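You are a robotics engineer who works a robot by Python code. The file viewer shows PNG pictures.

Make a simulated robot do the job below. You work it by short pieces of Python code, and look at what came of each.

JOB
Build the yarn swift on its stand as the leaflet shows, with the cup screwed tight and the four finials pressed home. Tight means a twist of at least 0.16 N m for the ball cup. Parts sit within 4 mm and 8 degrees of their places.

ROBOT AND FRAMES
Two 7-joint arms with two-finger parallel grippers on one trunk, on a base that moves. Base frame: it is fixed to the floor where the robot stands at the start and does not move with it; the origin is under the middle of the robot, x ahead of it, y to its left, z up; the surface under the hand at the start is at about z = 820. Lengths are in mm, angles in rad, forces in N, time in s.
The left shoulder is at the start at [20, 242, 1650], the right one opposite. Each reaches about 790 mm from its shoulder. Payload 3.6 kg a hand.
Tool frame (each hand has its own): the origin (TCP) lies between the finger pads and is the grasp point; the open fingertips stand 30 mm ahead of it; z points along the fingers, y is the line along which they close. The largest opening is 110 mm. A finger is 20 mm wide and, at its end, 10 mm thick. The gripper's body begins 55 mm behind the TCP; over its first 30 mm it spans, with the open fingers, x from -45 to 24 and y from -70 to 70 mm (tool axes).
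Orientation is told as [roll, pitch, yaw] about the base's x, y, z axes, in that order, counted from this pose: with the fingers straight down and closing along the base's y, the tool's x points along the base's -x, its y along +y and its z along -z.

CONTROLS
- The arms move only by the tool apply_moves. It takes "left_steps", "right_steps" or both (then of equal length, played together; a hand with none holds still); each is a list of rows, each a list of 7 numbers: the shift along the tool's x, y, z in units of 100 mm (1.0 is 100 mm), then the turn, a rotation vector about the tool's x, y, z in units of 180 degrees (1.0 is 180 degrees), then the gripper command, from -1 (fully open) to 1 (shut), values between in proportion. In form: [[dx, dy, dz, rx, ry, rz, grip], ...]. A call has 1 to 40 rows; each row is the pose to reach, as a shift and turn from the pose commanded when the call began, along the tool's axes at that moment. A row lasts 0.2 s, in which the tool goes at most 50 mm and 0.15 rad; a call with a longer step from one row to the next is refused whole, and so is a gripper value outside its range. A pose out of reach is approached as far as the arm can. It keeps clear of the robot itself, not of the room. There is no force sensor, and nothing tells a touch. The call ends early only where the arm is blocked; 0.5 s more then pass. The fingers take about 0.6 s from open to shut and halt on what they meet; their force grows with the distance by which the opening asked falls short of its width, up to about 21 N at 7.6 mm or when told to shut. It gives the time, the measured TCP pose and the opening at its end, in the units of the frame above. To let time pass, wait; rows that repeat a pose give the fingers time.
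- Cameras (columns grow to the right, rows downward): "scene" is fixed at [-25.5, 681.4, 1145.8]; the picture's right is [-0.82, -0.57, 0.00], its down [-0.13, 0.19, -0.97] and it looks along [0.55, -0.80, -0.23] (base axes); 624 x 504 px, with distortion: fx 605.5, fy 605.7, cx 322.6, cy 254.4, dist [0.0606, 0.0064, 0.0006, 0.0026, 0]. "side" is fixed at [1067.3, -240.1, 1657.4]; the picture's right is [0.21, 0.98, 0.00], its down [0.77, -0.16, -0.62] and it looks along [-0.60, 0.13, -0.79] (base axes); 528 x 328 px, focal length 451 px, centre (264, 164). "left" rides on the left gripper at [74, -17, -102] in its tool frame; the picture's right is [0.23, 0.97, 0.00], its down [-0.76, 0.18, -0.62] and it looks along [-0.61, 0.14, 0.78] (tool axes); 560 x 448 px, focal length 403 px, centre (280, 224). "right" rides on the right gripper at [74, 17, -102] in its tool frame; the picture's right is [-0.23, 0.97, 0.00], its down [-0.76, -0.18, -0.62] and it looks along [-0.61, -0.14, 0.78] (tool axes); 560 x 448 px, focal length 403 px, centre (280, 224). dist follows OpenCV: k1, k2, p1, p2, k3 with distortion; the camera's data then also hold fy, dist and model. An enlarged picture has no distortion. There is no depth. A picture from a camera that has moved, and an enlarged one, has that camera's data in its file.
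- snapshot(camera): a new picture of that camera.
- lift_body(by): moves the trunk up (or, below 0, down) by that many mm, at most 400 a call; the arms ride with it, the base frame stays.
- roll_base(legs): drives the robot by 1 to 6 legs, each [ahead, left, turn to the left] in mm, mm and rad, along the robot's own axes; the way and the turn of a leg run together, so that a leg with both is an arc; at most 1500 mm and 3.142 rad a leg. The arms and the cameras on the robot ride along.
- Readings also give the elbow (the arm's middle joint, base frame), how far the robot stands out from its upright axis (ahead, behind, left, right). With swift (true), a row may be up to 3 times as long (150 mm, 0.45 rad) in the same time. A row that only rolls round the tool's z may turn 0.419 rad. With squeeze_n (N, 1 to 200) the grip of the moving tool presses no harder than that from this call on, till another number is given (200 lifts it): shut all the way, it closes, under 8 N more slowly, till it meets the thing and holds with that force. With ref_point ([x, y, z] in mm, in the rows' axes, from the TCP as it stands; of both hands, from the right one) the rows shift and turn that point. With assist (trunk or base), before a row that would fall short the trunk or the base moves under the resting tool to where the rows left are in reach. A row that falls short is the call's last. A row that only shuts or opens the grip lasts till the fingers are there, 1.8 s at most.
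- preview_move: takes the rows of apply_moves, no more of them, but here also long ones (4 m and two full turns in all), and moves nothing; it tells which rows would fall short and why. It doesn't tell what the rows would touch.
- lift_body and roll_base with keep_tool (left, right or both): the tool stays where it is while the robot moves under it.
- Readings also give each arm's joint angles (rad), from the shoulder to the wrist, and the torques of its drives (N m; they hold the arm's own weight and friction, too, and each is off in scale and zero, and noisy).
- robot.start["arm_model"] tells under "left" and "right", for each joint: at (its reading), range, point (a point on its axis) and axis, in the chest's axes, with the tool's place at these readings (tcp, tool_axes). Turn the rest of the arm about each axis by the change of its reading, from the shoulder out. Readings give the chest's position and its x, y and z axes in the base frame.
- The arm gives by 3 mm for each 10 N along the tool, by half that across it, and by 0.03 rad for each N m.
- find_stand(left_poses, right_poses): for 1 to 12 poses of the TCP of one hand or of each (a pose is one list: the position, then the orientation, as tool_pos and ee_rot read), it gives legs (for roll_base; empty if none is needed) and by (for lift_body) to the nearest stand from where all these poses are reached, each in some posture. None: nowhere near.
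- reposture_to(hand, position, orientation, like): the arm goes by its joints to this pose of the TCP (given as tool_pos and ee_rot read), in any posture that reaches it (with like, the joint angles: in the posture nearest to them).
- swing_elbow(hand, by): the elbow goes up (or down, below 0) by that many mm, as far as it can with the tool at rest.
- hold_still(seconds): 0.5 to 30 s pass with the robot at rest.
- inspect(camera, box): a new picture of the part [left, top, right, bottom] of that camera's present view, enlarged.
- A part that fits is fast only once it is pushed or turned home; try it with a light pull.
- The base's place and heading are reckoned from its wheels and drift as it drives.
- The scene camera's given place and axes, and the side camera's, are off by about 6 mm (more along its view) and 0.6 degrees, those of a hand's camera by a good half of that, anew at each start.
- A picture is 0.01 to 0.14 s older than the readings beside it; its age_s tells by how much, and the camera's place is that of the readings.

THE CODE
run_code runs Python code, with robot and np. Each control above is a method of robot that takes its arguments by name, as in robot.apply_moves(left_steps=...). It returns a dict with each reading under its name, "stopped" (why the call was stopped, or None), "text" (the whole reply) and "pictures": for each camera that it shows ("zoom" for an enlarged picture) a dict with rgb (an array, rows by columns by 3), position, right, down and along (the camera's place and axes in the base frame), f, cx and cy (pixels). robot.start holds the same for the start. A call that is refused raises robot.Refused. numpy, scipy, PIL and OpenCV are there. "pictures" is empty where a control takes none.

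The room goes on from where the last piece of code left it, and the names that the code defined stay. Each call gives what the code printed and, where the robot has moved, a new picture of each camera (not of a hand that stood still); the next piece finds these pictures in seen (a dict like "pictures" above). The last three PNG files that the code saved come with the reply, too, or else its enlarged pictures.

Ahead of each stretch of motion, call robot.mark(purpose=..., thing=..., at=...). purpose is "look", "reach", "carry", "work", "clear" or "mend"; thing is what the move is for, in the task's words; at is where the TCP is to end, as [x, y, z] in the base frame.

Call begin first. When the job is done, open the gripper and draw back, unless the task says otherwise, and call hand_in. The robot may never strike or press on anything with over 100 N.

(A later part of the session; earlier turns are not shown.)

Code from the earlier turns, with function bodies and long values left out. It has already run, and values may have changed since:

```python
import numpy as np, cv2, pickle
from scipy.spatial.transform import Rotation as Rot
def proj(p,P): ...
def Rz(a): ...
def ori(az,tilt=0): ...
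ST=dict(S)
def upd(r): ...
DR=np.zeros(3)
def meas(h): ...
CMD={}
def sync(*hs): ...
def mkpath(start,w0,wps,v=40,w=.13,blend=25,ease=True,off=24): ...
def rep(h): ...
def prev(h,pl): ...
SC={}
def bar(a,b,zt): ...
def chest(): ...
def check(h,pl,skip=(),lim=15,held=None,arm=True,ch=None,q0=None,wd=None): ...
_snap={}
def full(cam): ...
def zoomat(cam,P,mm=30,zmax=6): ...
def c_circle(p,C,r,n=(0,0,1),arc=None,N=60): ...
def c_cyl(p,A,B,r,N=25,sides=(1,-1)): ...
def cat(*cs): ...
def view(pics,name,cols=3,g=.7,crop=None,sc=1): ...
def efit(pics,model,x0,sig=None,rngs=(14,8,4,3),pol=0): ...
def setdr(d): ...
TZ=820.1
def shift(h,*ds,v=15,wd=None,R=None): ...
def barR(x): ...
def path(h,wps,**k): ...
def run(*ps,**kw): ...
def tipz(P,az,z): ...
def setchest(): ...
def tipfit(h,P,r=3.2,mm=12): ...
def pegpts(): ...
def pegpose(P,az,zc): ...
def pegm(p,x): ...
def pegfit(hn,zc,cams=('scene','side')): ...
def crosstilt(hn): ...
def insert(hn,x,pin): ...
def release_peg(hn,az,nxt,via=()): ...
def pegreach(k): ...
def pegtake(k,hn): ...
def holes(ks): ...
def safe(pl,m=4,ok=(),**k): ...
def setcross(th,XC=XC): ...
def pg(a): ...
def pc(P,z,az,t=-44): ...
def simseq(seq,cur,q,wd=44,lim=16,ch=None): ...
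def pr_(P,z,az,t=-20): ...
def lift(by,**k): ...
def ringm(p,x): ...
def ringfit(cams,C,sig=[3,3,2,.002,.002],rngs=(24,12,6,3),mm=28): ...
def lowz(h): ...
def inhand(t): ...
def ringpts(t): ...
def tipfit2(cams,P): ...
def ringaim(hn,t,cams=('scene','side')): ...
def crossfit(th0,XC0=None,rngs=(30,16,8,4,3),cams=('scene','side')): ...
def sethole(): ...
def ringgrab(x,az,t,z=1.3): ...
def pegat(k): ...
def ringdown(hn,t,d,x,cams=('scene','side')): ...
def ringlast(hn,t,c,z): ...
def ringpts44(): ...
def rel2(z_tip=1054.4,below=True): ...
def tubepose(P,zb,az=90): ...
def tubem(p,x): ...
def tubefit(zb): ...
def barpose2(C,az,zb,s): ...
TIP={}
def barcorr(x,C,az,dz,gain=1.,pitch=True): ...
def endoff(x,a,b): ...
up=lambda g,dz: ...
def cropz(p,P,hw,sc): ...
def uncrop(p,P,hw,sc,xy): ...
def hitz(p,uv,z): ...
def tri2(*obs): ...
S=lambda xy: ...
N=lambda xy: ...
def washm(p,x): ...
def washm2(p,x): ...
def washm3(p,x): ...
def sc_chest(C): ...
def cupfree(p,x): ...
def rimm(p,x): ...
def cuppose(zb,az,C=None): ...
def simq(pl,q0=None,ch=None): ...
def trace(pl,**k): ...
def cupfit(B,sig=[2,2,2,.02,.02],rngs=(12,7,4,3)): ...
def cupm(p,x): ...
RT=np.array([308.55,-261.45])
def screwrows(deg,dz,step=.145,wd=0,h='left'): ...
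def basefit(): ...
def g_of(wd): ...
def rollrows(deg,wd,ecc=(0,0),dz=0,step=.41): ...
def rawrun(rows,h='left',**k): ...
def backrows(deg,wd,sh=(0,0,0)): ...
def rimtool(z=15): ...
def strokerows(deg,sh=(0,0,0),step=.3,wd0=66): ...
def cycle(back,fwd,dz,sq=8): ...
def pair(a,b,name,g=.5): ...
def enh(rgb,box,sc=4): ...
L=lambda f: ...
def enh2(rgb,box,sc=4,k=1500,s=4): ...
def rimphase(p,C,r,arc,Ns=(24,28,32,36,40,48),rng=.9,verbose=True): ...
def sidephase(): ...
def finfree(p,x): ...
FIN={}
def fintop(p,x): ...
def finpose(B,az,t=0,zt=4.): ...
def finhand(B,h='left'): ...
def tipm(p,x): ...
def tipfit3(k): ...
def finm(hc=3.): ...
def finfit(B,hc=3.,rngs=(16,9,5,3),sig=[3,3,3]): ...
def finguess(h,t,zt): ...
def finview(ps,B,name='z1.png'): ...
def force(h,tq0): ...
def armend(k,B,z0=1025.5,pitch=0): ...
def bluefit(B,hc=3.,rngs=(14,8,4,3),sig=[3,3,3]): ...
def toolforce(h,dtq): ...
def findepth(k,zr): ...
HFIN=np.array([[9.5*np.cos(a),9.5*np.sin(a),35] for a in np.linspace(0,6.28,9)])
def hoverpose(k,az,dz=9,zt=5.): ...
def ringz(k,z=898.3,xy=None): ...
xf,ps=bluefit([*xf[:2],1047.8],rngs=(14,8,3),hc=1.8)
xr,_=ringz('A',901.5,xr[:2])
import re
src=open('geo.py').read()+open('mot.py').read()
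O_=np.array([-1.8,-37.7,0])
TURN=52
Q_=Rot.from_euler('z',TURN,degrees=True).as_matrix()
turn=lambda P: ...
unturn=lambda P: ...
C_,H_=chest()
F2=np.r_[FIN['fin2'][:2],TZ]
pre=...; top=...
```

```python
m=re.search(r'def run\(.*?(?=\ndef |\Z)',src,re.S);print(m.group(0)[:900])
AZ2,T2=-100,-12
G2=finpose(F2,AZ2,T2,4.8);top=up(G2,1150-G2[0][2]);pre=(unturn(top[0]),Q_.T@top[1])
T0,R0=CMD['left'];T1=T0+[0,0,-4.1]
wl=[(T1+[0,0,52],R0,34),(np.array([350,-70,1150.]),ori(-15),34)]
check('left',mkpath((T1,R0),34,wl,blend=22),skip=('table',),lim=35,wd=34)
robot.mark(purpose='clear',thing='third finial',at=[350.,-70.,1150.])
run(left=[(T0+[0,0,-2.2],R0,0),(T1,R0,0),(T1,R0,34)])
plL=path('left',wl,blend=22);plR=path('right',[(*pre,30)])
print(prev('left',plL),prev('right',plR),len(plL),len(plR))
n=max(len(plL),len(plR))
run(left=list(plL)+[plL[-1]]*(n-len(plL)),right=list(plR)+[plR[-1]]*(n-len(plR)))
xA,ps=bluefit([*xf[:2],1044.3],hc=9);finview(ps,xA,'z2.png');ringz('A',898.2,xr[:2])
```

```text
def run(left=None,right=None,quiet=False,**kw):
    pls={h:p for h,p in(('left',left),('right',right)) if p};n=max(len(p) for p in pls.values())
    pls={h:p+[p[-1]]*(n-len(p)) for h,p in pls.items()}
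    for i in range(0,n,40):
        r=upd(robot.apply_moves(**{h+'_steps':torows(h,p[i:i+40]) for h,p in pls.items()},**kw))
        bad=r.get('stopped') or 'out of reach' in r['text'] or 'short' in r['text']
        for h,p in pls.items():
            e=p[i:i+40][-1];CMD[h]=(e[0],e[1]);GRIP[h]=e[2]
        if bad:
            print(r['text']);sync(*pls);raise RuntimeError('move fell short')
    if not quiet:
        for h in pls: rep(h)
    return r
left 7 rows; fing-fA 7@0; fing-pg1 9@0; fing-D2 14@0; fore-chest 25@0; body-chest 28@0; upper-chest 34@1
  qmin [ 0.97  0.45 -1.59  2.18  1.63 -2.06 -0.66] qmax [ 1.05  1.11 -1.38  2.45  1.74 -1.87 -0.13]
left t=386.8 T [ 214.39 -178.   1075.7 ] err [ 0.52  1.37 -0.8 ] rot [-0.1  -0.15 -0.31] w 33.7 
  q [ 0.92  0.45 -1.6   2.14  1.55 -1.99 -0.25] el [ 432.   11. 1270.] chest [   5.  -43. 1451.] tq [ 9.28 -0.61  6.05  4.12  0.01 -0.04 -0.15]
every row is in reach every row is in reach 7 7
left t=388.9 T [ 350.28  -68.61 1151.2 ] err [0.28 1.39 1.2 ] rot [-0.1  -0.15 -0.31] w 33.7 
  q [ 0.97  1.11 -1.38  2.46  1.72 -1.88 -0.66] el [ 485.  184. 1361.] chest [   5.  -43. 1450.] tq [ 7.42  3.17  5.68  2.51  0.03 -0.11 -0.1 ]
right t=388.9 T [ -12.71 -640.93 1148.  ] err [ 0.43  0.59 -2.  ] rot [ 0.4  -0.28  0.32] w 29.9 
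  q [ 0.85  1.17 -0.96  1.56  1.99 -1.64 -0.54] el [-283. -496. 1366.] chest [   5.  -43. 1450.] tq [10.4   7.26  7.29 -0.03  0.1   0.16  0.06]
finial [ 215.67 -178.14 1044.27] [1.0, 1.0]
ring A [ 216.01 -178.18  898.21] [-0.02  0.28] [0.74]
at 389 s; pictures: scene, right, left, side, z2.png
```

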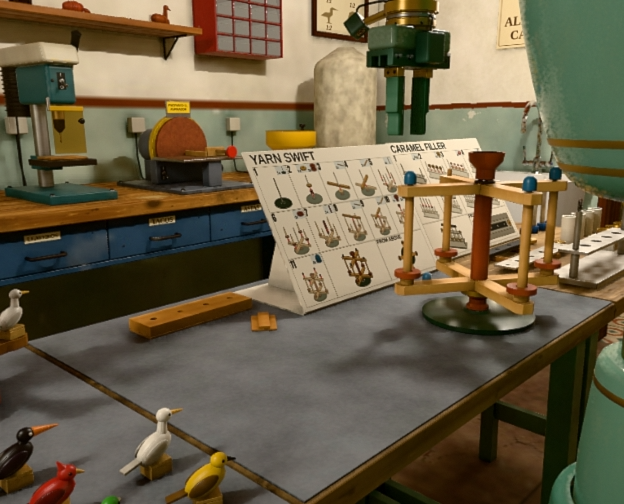

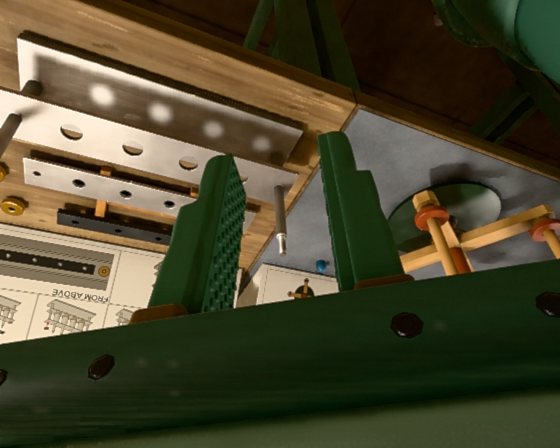

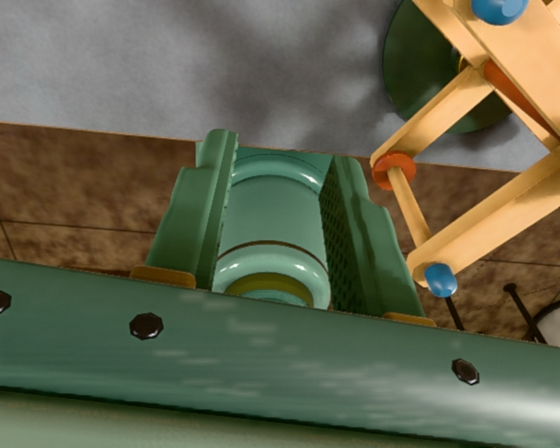

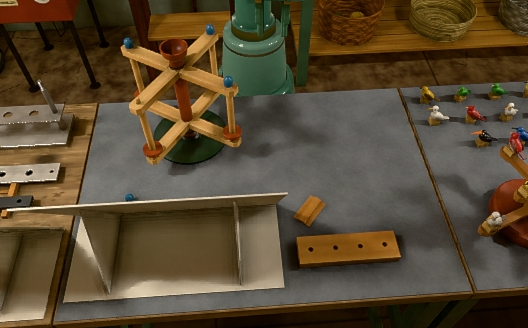

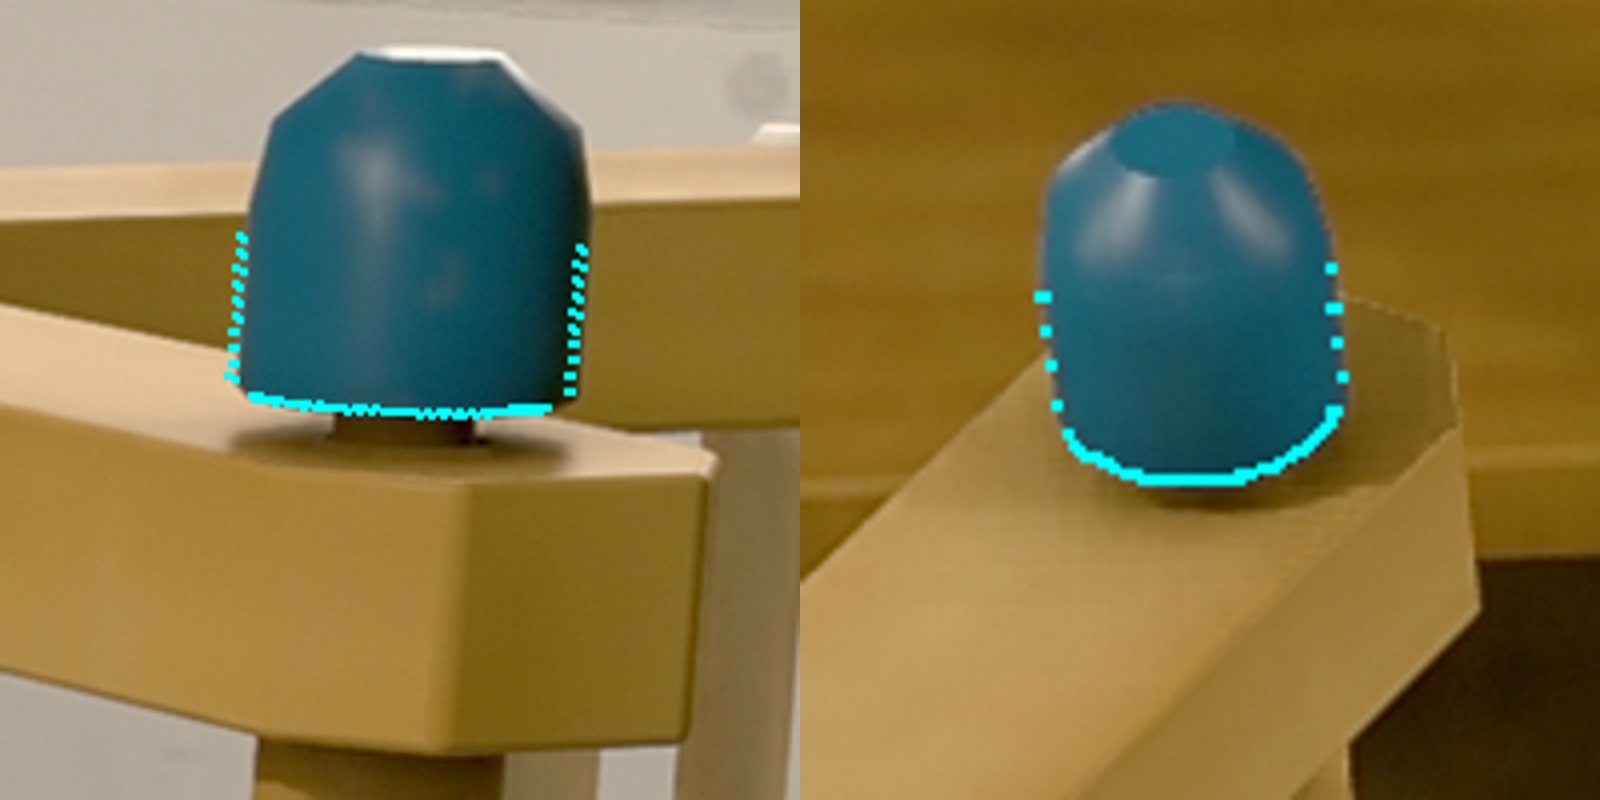

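```python
robot.mark(purpose='reach',thing='fourth finial',at=list(map(float,G2[0])))
r=upd(robot.roll_base(legs=[[0,0,float(np.radians(TURN))]]));print(r.get('stopped'),ST['robot x, y, heading'])
sync();setchest();rep('left');rep('right')
_snap.clear();p=full('right');print(np.ravel(proj(p,F2+[0,0,10])))
pz=zoomat('right',F2+[0,0,10],30)
view([p,pz],'z1.png',2)
```

```text
None [1.7, -37.7, 0.063]
left t=391.4 T [ 238.81  218.28 1150.7 ] err [0. 0. 0.] rot [0. 0. 0.] w 33.7 
  q [ 0.97  1.11 -1.38  2.46  1.72 -1.88 -0.66] el [ 119.  479. 1362.] chest [   6.  -38. 1450.] tq [ 7.48  3.17  5.96  2.73 -0.04 -0.03 -0.18]
right t=391.4 T [ 469.18 -419.95 1148.8 ] err [0. 0. 0.] rot [0. 0. 0.] w 29.9 
  q [ 0.85  1.17 -0.97  1.56  1.99 -1.65 -0.54] el [ 186. -545. 1364.] chest [   6.  -38. 1450.] tq [9.78 8.31 7.34 0.22 0.15 0.13 0.06]
[259.72 -55.61]
at 391 s; pictures: scene, right, left, side, z1.png
```

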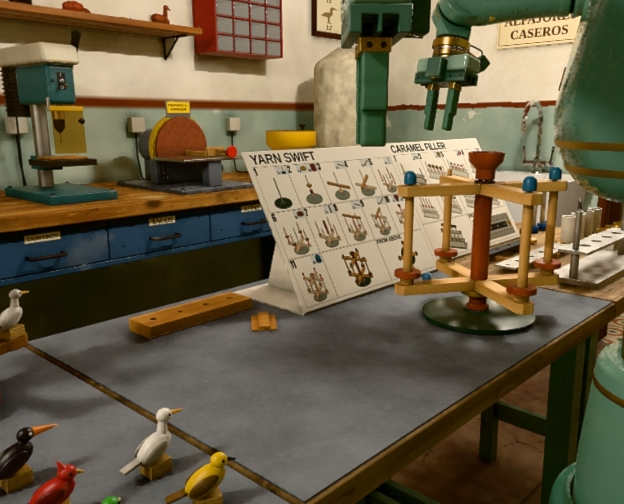

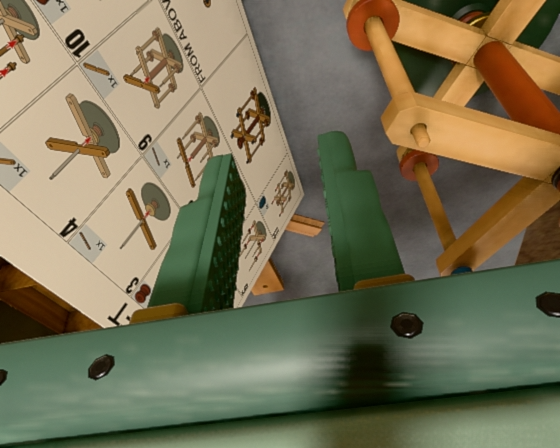

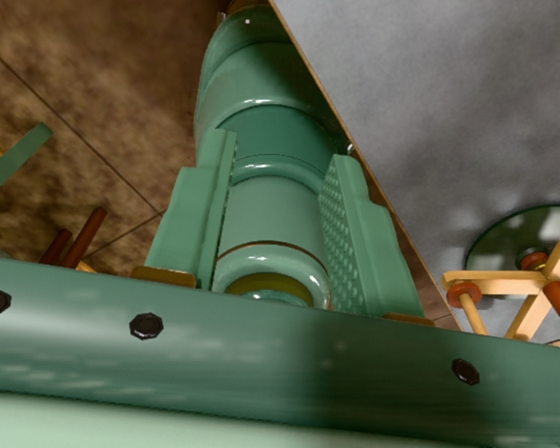

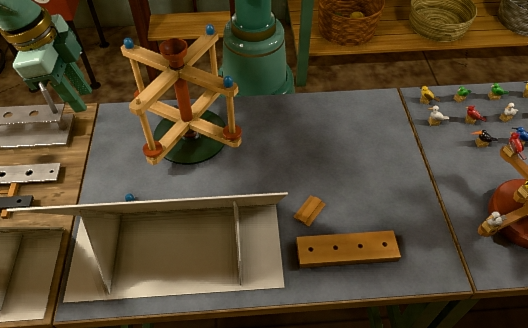

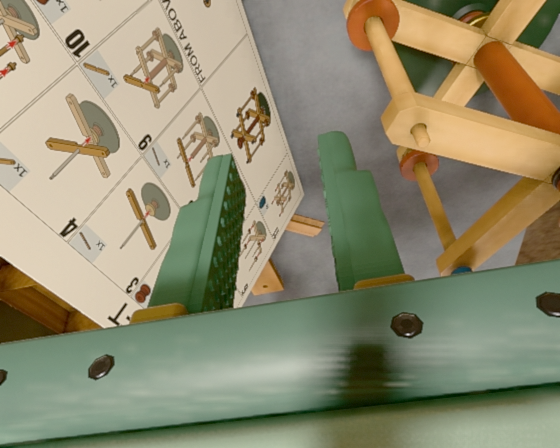

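```python
_snap.clear()
for i in range(2): TIP['C']=tipfit3('C')[0].copy()
p=full('right');print(np.ravel(proj(p,TIP['C'])))
g=hitz(p,(424,138),TIP['C'][2]);print(g)
pz=zoomat('right',g-[0,0,4],14)
def tipm2(p,x): 
    P=np.r_[x[:2],TIP['C'][2]];return cat(c_cyl(p,P-[0,0,11],P-[0,0,2],4.0,14),c_circle(p,P-[0,0,.1],2.8,N=24))
x,q=efit([pz],tipm2,g[:2],[3,3],(24,12,6,3));print(x,q,'hand-fixed',x-TIP['C'][:2]);view([pz],'z1.png',1)
e=x-TIP['C'][:2];rv=TIP['C'][:2]-O_[:2];print('as a turn (deg)',np.degrees(np.cross(rv,e)/(rv@rv)),'radial',e@rv/np.linalg.norm(rv))
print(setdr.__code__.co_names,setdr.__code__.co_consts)
```

```text
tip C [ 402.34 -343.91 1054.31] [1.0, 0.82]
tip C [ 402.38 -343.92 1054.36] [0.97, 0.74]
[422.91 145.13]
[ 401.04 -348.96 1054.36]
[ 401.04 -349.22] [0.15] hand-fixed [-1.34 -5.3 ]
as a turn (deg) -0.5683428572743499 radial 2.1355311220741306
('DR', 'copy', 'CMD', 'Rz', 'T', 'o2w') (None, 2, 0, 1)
at 391 s; pictures: z1.png
```

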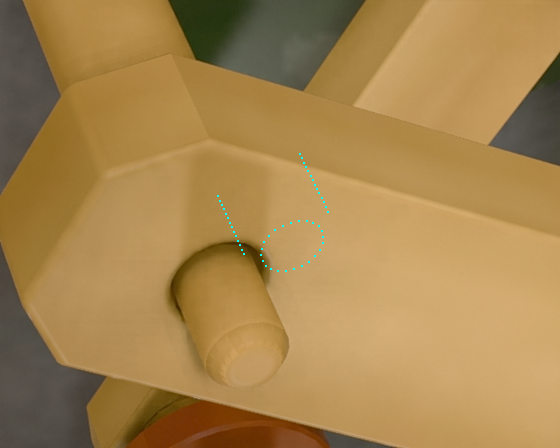

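```python
g=hitz(pz,(248,361),TIP['C'][2]);print(g)
x,q=efit([pz],tipm2,g[:2],[1,1],(8,5,3));print(x,q,'hand-fixed',x-TIP['C'][:2]);view([pz],'z1.png',1)
e=x-TIP['C'][:2];rv=TIP['C'][:2]-O_[:2];print('as a turn (deg)',np.degrees(np.cross(rv,e)/(rv@rv)),'radial',e@rv/np.linalg.norm(rv))
print(pz['position'],p['position'],meas('right')[0]+meas('right')[1]@[74,17,-102])
```

```text
[ 406.59 -337.19 1054.36]
[ 406.34 -336.66] [0.81] hand-fixed [3.96 7.26]
as a turn (deg) 0.923933119933622 radial -1.2260169204073514
[ 434.43 -510.17 1233.  ] [ 426.4 -517.8 1232.3] [ 437.16 -509.86 1232.82]
at 391 s; pictures: z1.png
```

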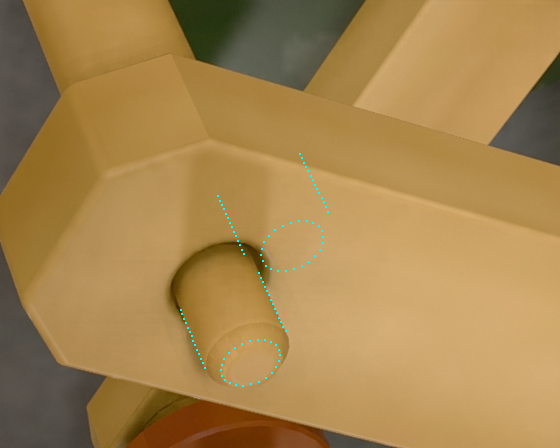

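```python
a=np.radians(-.92);Hq=Rz(a);O2=np.array([0,-37.7,0])
t_new=O2+Hq@(np.r_[DR[:2],0]-O2);res_=TIP['C'][:2]-(O2+Hq@(np.r_[x,0]-O2))[:2]
setdr(np.array([t_new[0]+res_[0],t_new[1]+res_[1],DR[2]+a]));sync();setchest();print(DR,res_,CMD['right'][0])
th=np.degrees(np.arctan2(*(TIP['C'][:2]-RT)[::-1]));print(th)
SC['D2']=bar(2*np.r_[RT,1054]-TIP['C'],TIP['C'],1042.3)
lift(-60);rep('right')
G2=finpose(F2,AZ2,T2,4.8)
wp=[(*up(G2,170),30),(*up(G2,24),30)]
pl=path('right',wp,blend=20);check('right',pl,skip=('table','fin2'),lim=45,wd=30);print(prev('right',pl))
pl2=path('right',wp+[(*G2,30)],blend=20);check('right',pl2,skip=('fin2',),lim=45,wd=30);print(prev('right',pl2))
```

```text
[ 0.11 -0.82  0.  ] [ 0.89 -0.77] [ 463.87 -428.21 1148.8 ]
-41.314457800893464
left t=392.7 T [ 242.78  213.54 1090.8 ] err [0. 0. 0.] rot [0. 0. 0.] w 33.7 
  q [ 0.99  1.12 -1.4   2.47  1.71 -1.87 -0.65] el [ 130.  480. 1300.] chest [  12.  -40. 1391.] tq [ 6.66  3.29  5.7   2.43 -0.08  0.05 -0.22]
right t=392.7 T [ 464.47 -428.61 1088.8 ] err [0. 0. 0.] rot [0. 0. 0.] w 29.9 
  q [ 0.79  1.17 -0.87  1.58  1.98 -1.68 -0.52] el [ 180. -548. 1300.] chest [  12.  -40. 1391.] tq [ 9.76  7.65  7.15 -0.07  0.08  0.19  0.05]
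right 7 rows; fing-leaf 25@6; body-D2 31@3; body-leaf 33@6; upper-chest 34@6; fing-leaffoot 43@6; body-rg3 43@6; body-pg3 45@3
  qmin [ 0.59  0.78 -0.89  1.    1.64 -1.64 -0.99] qmax [ 0.76  1.13 -0.87  1.55  1.93 -1.26 -0.55]
every row is in reach
right 7 rows; fing-table 3@6; fing-leaf 15@6; body-leaf 21@6; body-D2 31@3; body-rg3 32@6; upper-chest 34@5; fing-leaffoot 34@6; body-X2 41@6; fore-D2 41@6; body-pg3 45@3
  qmin [ 0.59  0.71 -0.89  0.86  1.63 -1.63 -1.08] qmax [ 0.76  1.13 -0.87  1.55  1.92 -1.21 -0.55]
every row is in reach
at 393 s; pictures: scene, right, left, side
```

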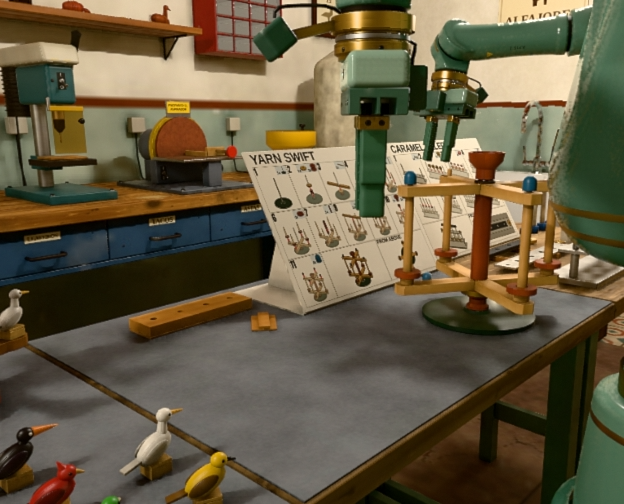

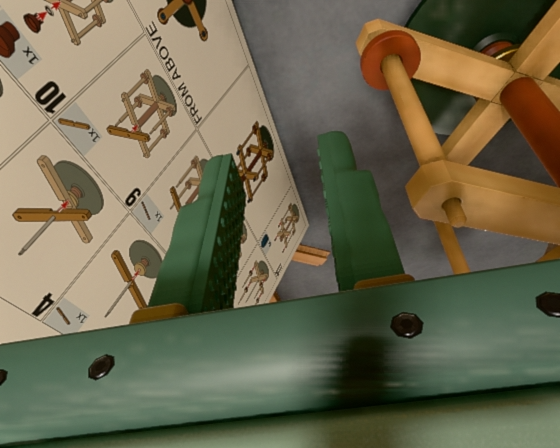

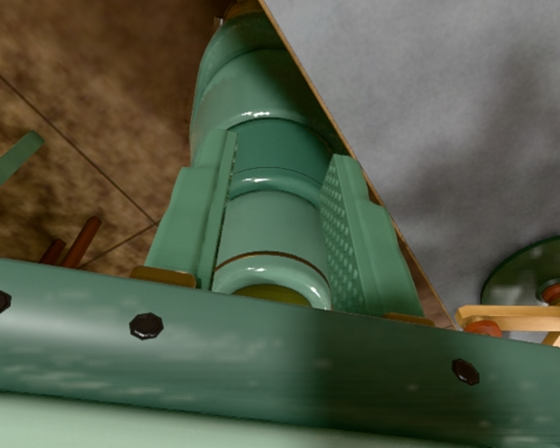

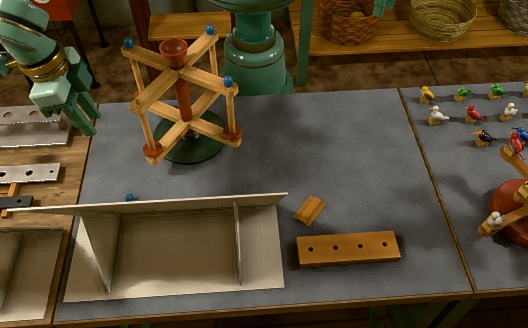

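```python
run(path('right',wp,blend=20,v=30))
_snap.clear();xf,p=finhand(F2,'right')
T,R=meas('right');print('aim',finpose(xf,AZ2,T2,4.8)[0]-T,'fixed',G2[0]-T)
view([p,zoomat('scene',F2+[0,0,50],60),zoomat('side',F2+[0,0,60],80)],'z1.png',3)
```

```text
right t=395.2 T [ 463.03 -418.91  878.8 ] err [-4.   -0.52  0.47] rot [-0.04 -0.11 -0.02] w 29.9 
  q [ 0.58  0.79 -0.89  1.02  1.64 -1.26 -0.98] el [ 200. -476. 1197.] chest [  12.  -40. 1391.] tq [10.67  8.48  5.06  1.    0.1   0.15  0.09]
finial by hand camera [ 468.76 -412.33] [0.44]
aim [  4.79   1.25 -24.47] fixed [  4.     0.52 -24.47]
at 395 s; pictures: scene, right, side, z1.png
```

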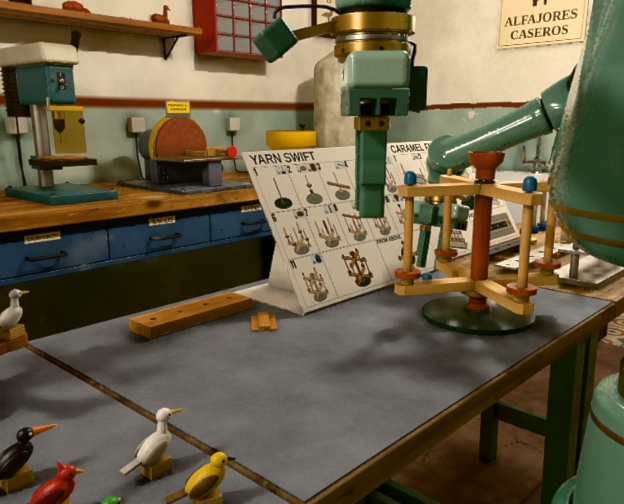

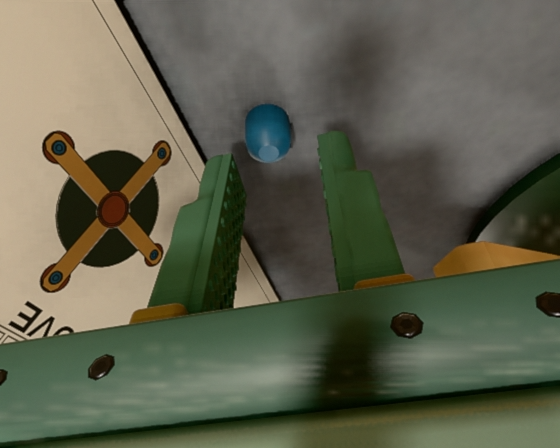

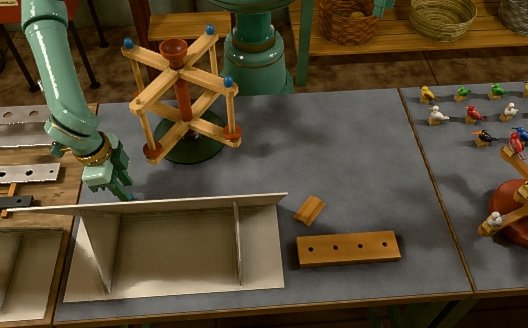

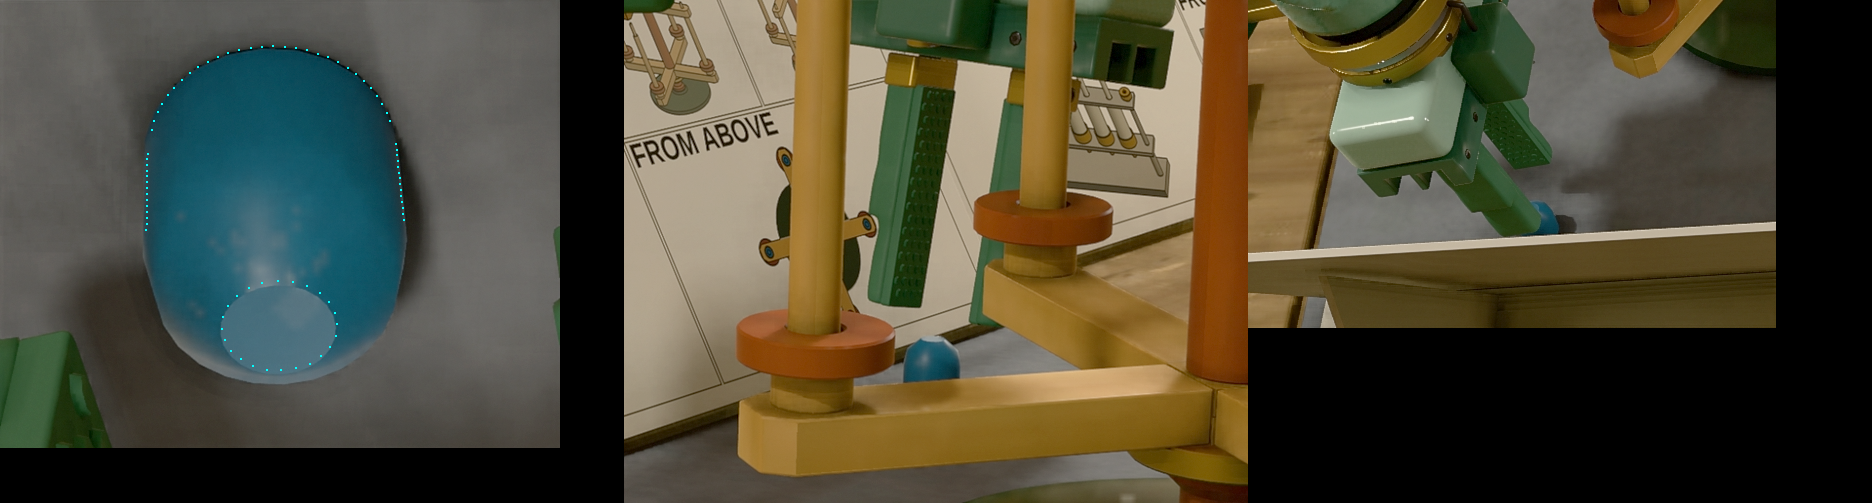

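```python
dl=np.array([4.2,1.0,0])
run(shift('right',dl+[0,0,-5],dl+[0,0,-24],v=10))
_snap.clear();xf,p=finhand(F2,'right')
T,R=meas('right');print('aim',finpose(xf,AZ2,T2,4.8)[0]-T,'fixed',G2[0]-T)
view([p,zoomat('scene',F2+[0,0,20],20),zoomat('right',F2+[0,0,10],30)],'z1.png',3)
```

```text
right t=396.4 T [ 468.13 -417.99  854.7 ] err [-3.1  -0.6   0.37] rot [ 0.03 -0.01  0.12] w 29.9 
  q [ 0.6   0.71 -0.88  0.86  1.62 -1.22 -1.09] el [ 214. -455. 1191.] chest [  12.  -40. 1391.] tq [10.85  7.25  4.67  0.54  0.11  0.14  0.05]
finial by hand camera [ 467.54 -415.01] [0.82]
aim [-1.52 -2.35 -0.37] fixed [-1.1  -0.4  -0.37]
at 396 s; pictures: scene, right, side, z1.png
```

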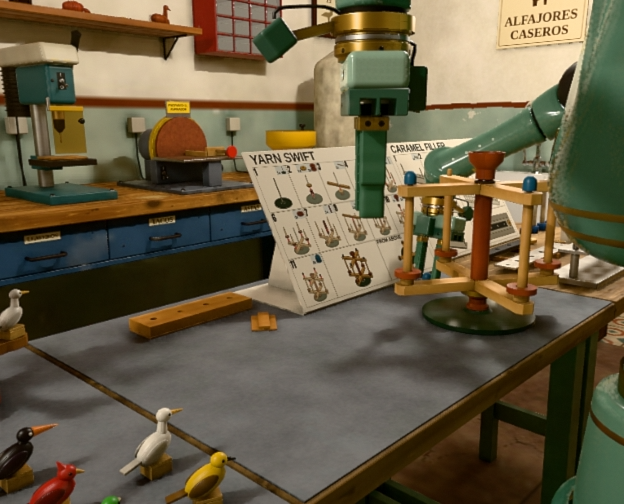

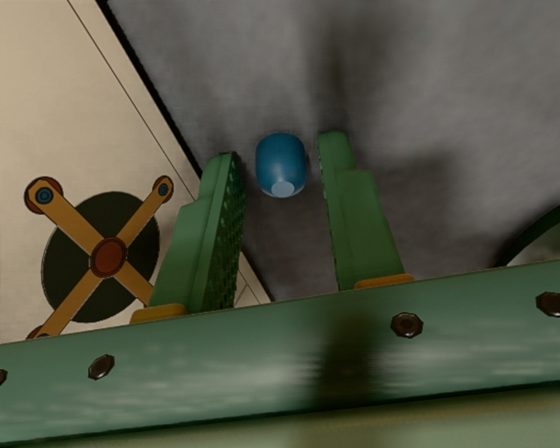

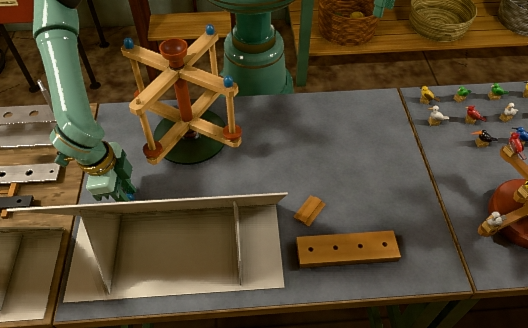

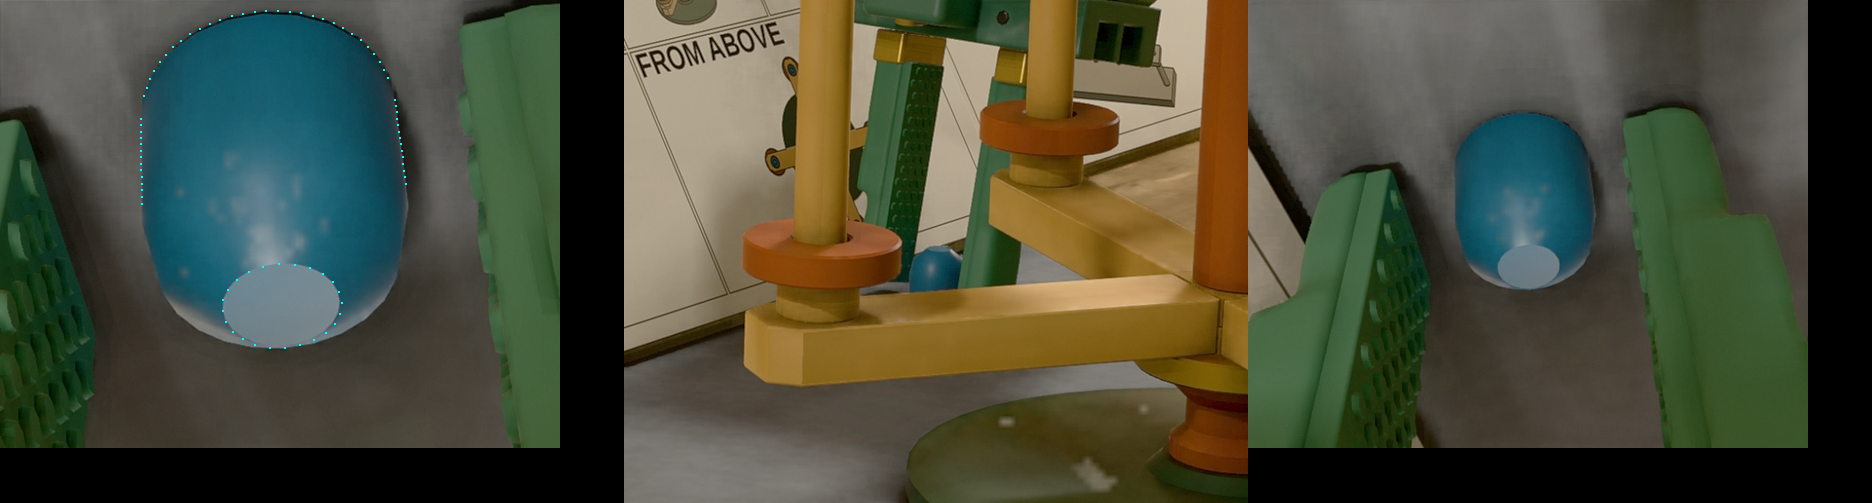

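```python
T,R=CMD['right'];Tg=T+[-.8,-1.0,0]
run(right=[(Tg,R,26),(Tg,R,0)])
assert 15<ST['right_grip_width']<20
SC.pop('fin2');T0,R0=CMD['right'];bias_=T0-meas('right')[0]
HC_=finpose(TIP['C']+[0,0,11],-30,T2,4.8);HC_=(HC_[0]+bias_*[.6,.6,0],HC_[1])
wp=[(T0+[-3,0,120],R0),(T0+[-8,5,255],ori(-60,T2)),up(HC_,16),HC_]
pl=path('right',wp,blend=22);safe(pl,m=6,held=HFIN,wd=18,skip=('table',),lim=35);t=prev('right',pl);print(t);assert 'every row' in t
robot.mark(purpose='carry',thing='fourth finial',at=list(map(float,HC_[0]+[0,0,-21])))
run(pl)
xf,ps=bluefit(finguess('right',T2,4.8),rngs=(20,12,6,3),hc=2.2);finview(ps,xf)
for i in range(2): TIP['C']=tipfit3('C')[0].copy()
print('off',xf-TIP['C'])
```

```text
right t=397.0 T [ 467.83 -418.39  854.5 ] err [-2.6  -0.    0.17] rot [ 0.03 -0.01  0.12] w 17.4 
  q [ 0.6   0.71 -0.88  0.87  1.63 -1.22 -1.09] el [ 211. -458. 1189.] chest [  12.  -40. 1391.] tq [10.93  7.46  4.62  0.75  0.16  0.06  0.08]
right 14 rows; held-pg3 10@13; fing-pg3 15@13; fing-leaf 20@0; held-D2 21@13; body-leaf 22@0; fing-D2 26@13; held-leaf 27@0; body-D2 32@3; upper-chest 34@0; body-rg3 34@0
  qmin [ 0.6   0.76 -0.92  0.97  1.63 -2.1  -1.2 ] qmax [ 0.88  1.08 -0.87  1.81  2.17 -1.26 -0.76]
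every row is in reach
right t=400.3 T [ 405.82 -347.36 1100.8 ] err [-2.8  -0.74  1.21] rot [-0.19  0.01  0.23] w 17.4 
  q [ 0.83  1.06 -0.92  1.82  2.13 -2.08 -1.2 ] el [ 204. -533. 1287.] chest [  12.  -40. 1391.] tq [9.93 6.82 7.17 0.6  0.11 0.13 0.1 ]
finial [ 401.71 -345.24 1065.99] [1.0, 0.87]
tip C [ 402.41 -343.97 1054.6 ] [0.89, 0.82]
tip C [ 402.42 -343.97 1054.72] [0.95, 0.79]
off [-0.71 -1.27 11.27]
at 400 s; pictures: scene, right, side, z1.png
```

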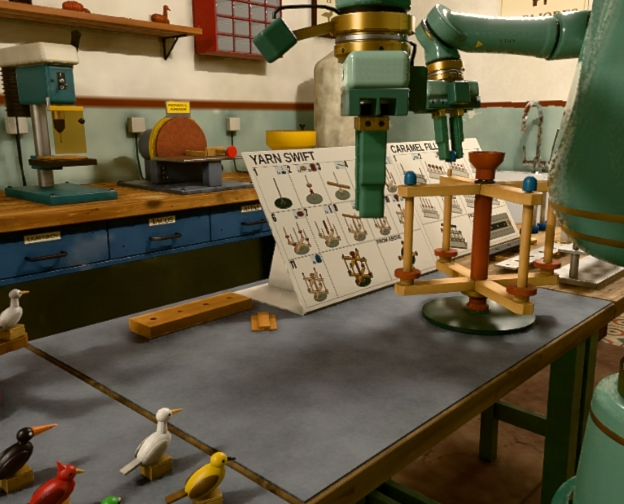

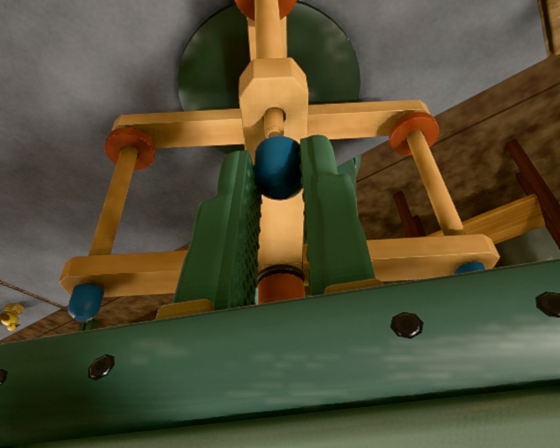

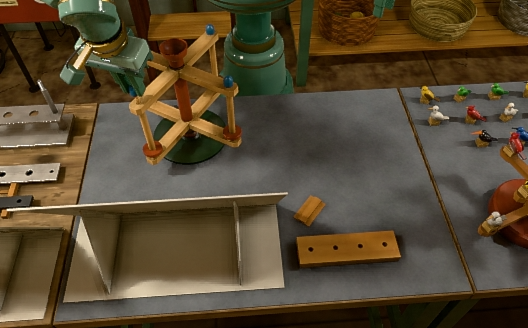

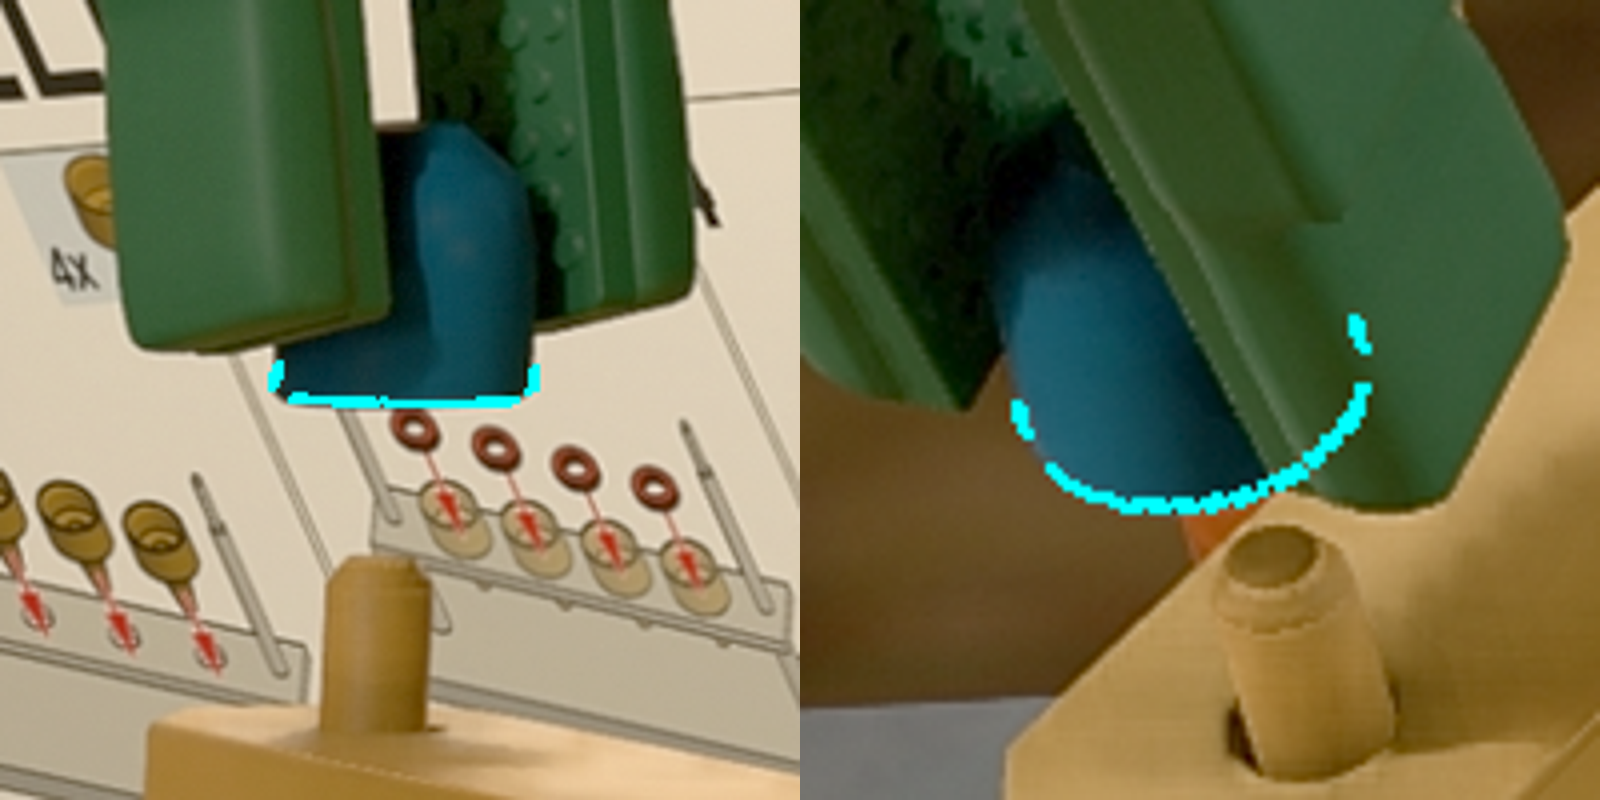

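```python
dl=np.array([.65,1.1,0])
run(shift('right',dl+[0,0,-3],dl+[0,0,-8.7],v=6))
xf,ps=bluefit(TIP['C']+[0,0,2.5],rngs=(12,6,3),hc=2.2);finview(ps,xf);print('off',xf-TIP['C'])
```

```text
right t=401.1 T [ 406.81 -345.96 1092.4 ] err [-2.46 -0.43  1.51] rot [-0.09 -0.04  0.09] w 17.4 
  q [ 0.81  1.05 -0.92  1.81  2.1  -2.06 -1.21] el [ 201. -530. 1279.] chest [  12.  -40. 1391.] tq [9.95 5.83 7.15 0.25 0.08 0.11 0.04]
finial [ 402.36 -343.24 1057.42] [1.0, 0.87]
off [-0.06  0.73  2.7 ]
at 401 s; pictures: scene, right, side, z1.png
```

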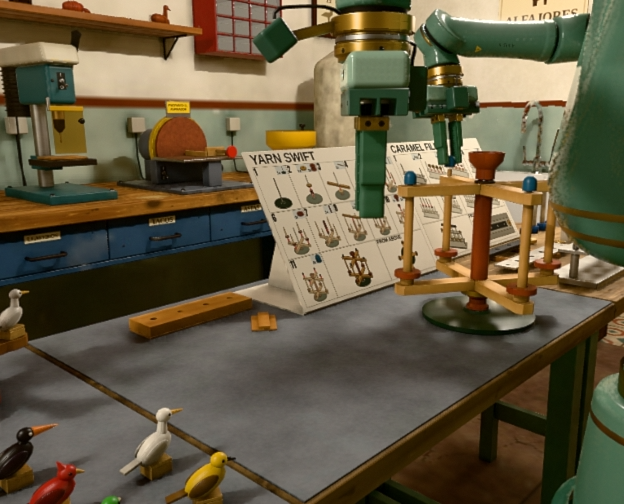

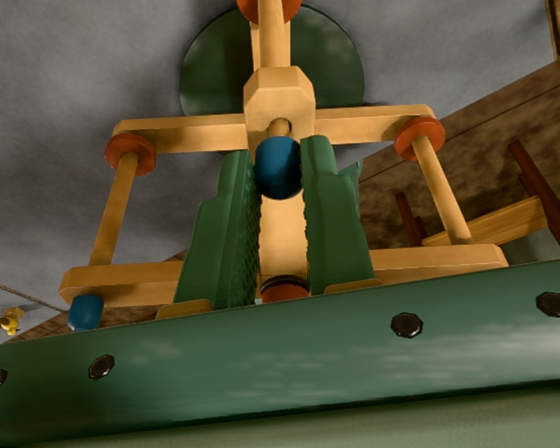

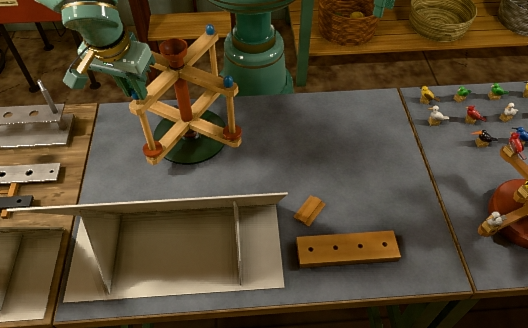

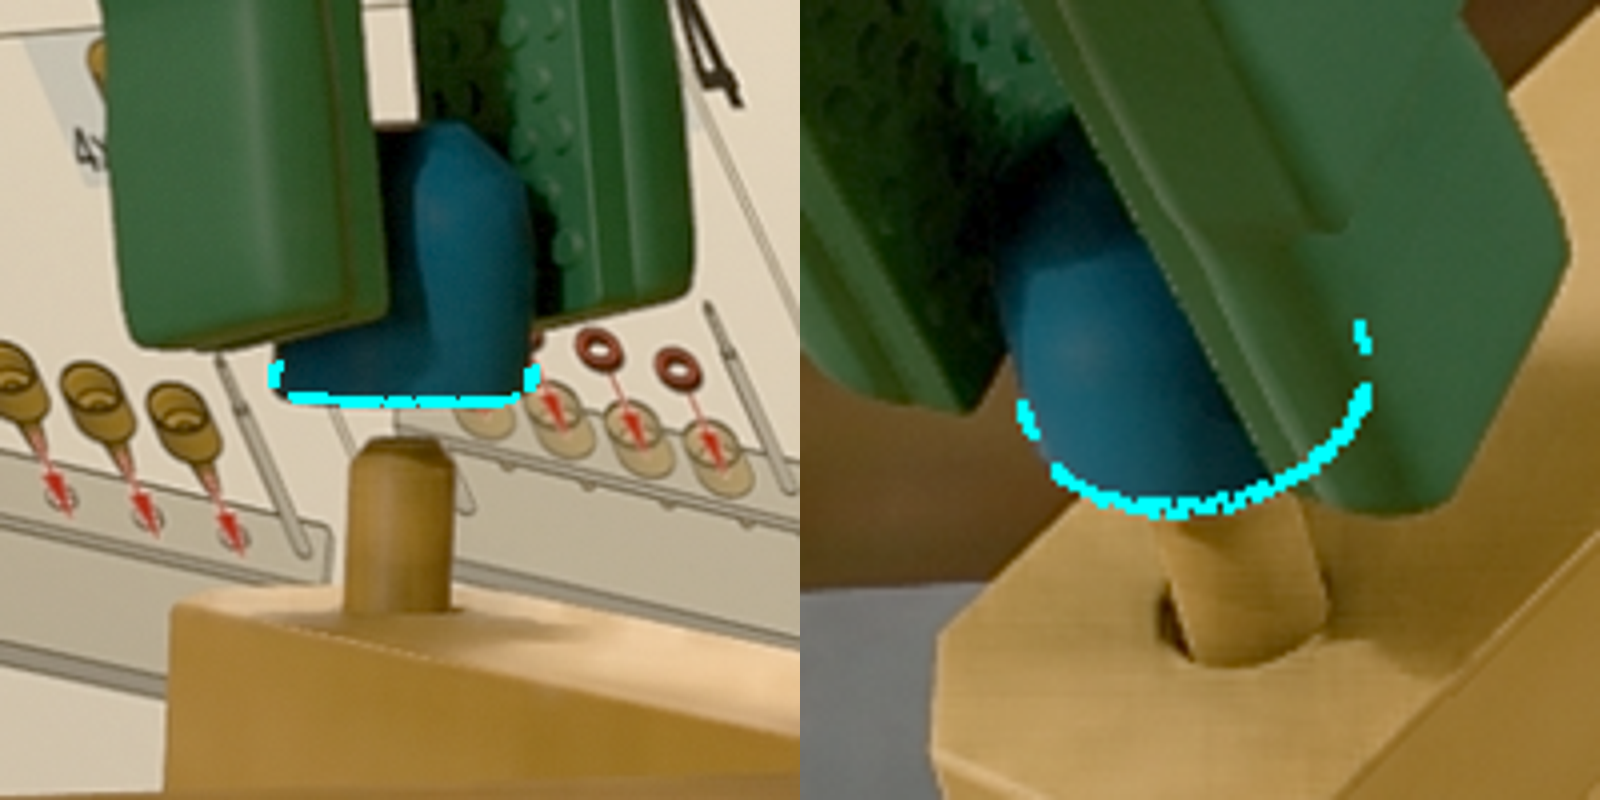

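```python
dl=np.array([0,-.45,0]);T,R=CMD['right']
run(right=[(T+dl+[0,0,-1],R,0),(T+dl+[0,0,-2.5],R,0),(T+dl+[0,0,-5],R,0),(T+dl+[0,0,-7.7],R,0)])
tq0=np.array(ST['right_joint torques'])
xf,ps=bluefit(TIP['C']+[0,0,-5],rngs=(14,8,3),hc=2.2);finview(ps,xf);print('off',xf-TIP['C']);xr,_=ringz('C');print('depth',156.1-xf[2]+xr[2])
```

```text
right t=402.4 T [ 408.31 -344.85 1083.4 ] err [-0.96  1.12  0.21] rot [-0.19  0.01  0.11] w 17.4 
  q [ 0.8   1.04 -0.91  1.79  2.08 -2.05 -1.23] el [ 199. -528. 1275.] chest [  12.  -40. 1391.] tq [9.84 6.65 7.16 0.85 0.1  0.13 0.04]
finial [ 403.31 -343.09 1049.11] [1.0, 0.82]
off [ 0.89  0.88 -5.61]
ring C [ 402.4  -344.08  898.09] [0.33 0.49] [0.76, 0.64]
depth 5.077908908037557
at 402 s; pictures: scene, right, side, z1.png
```

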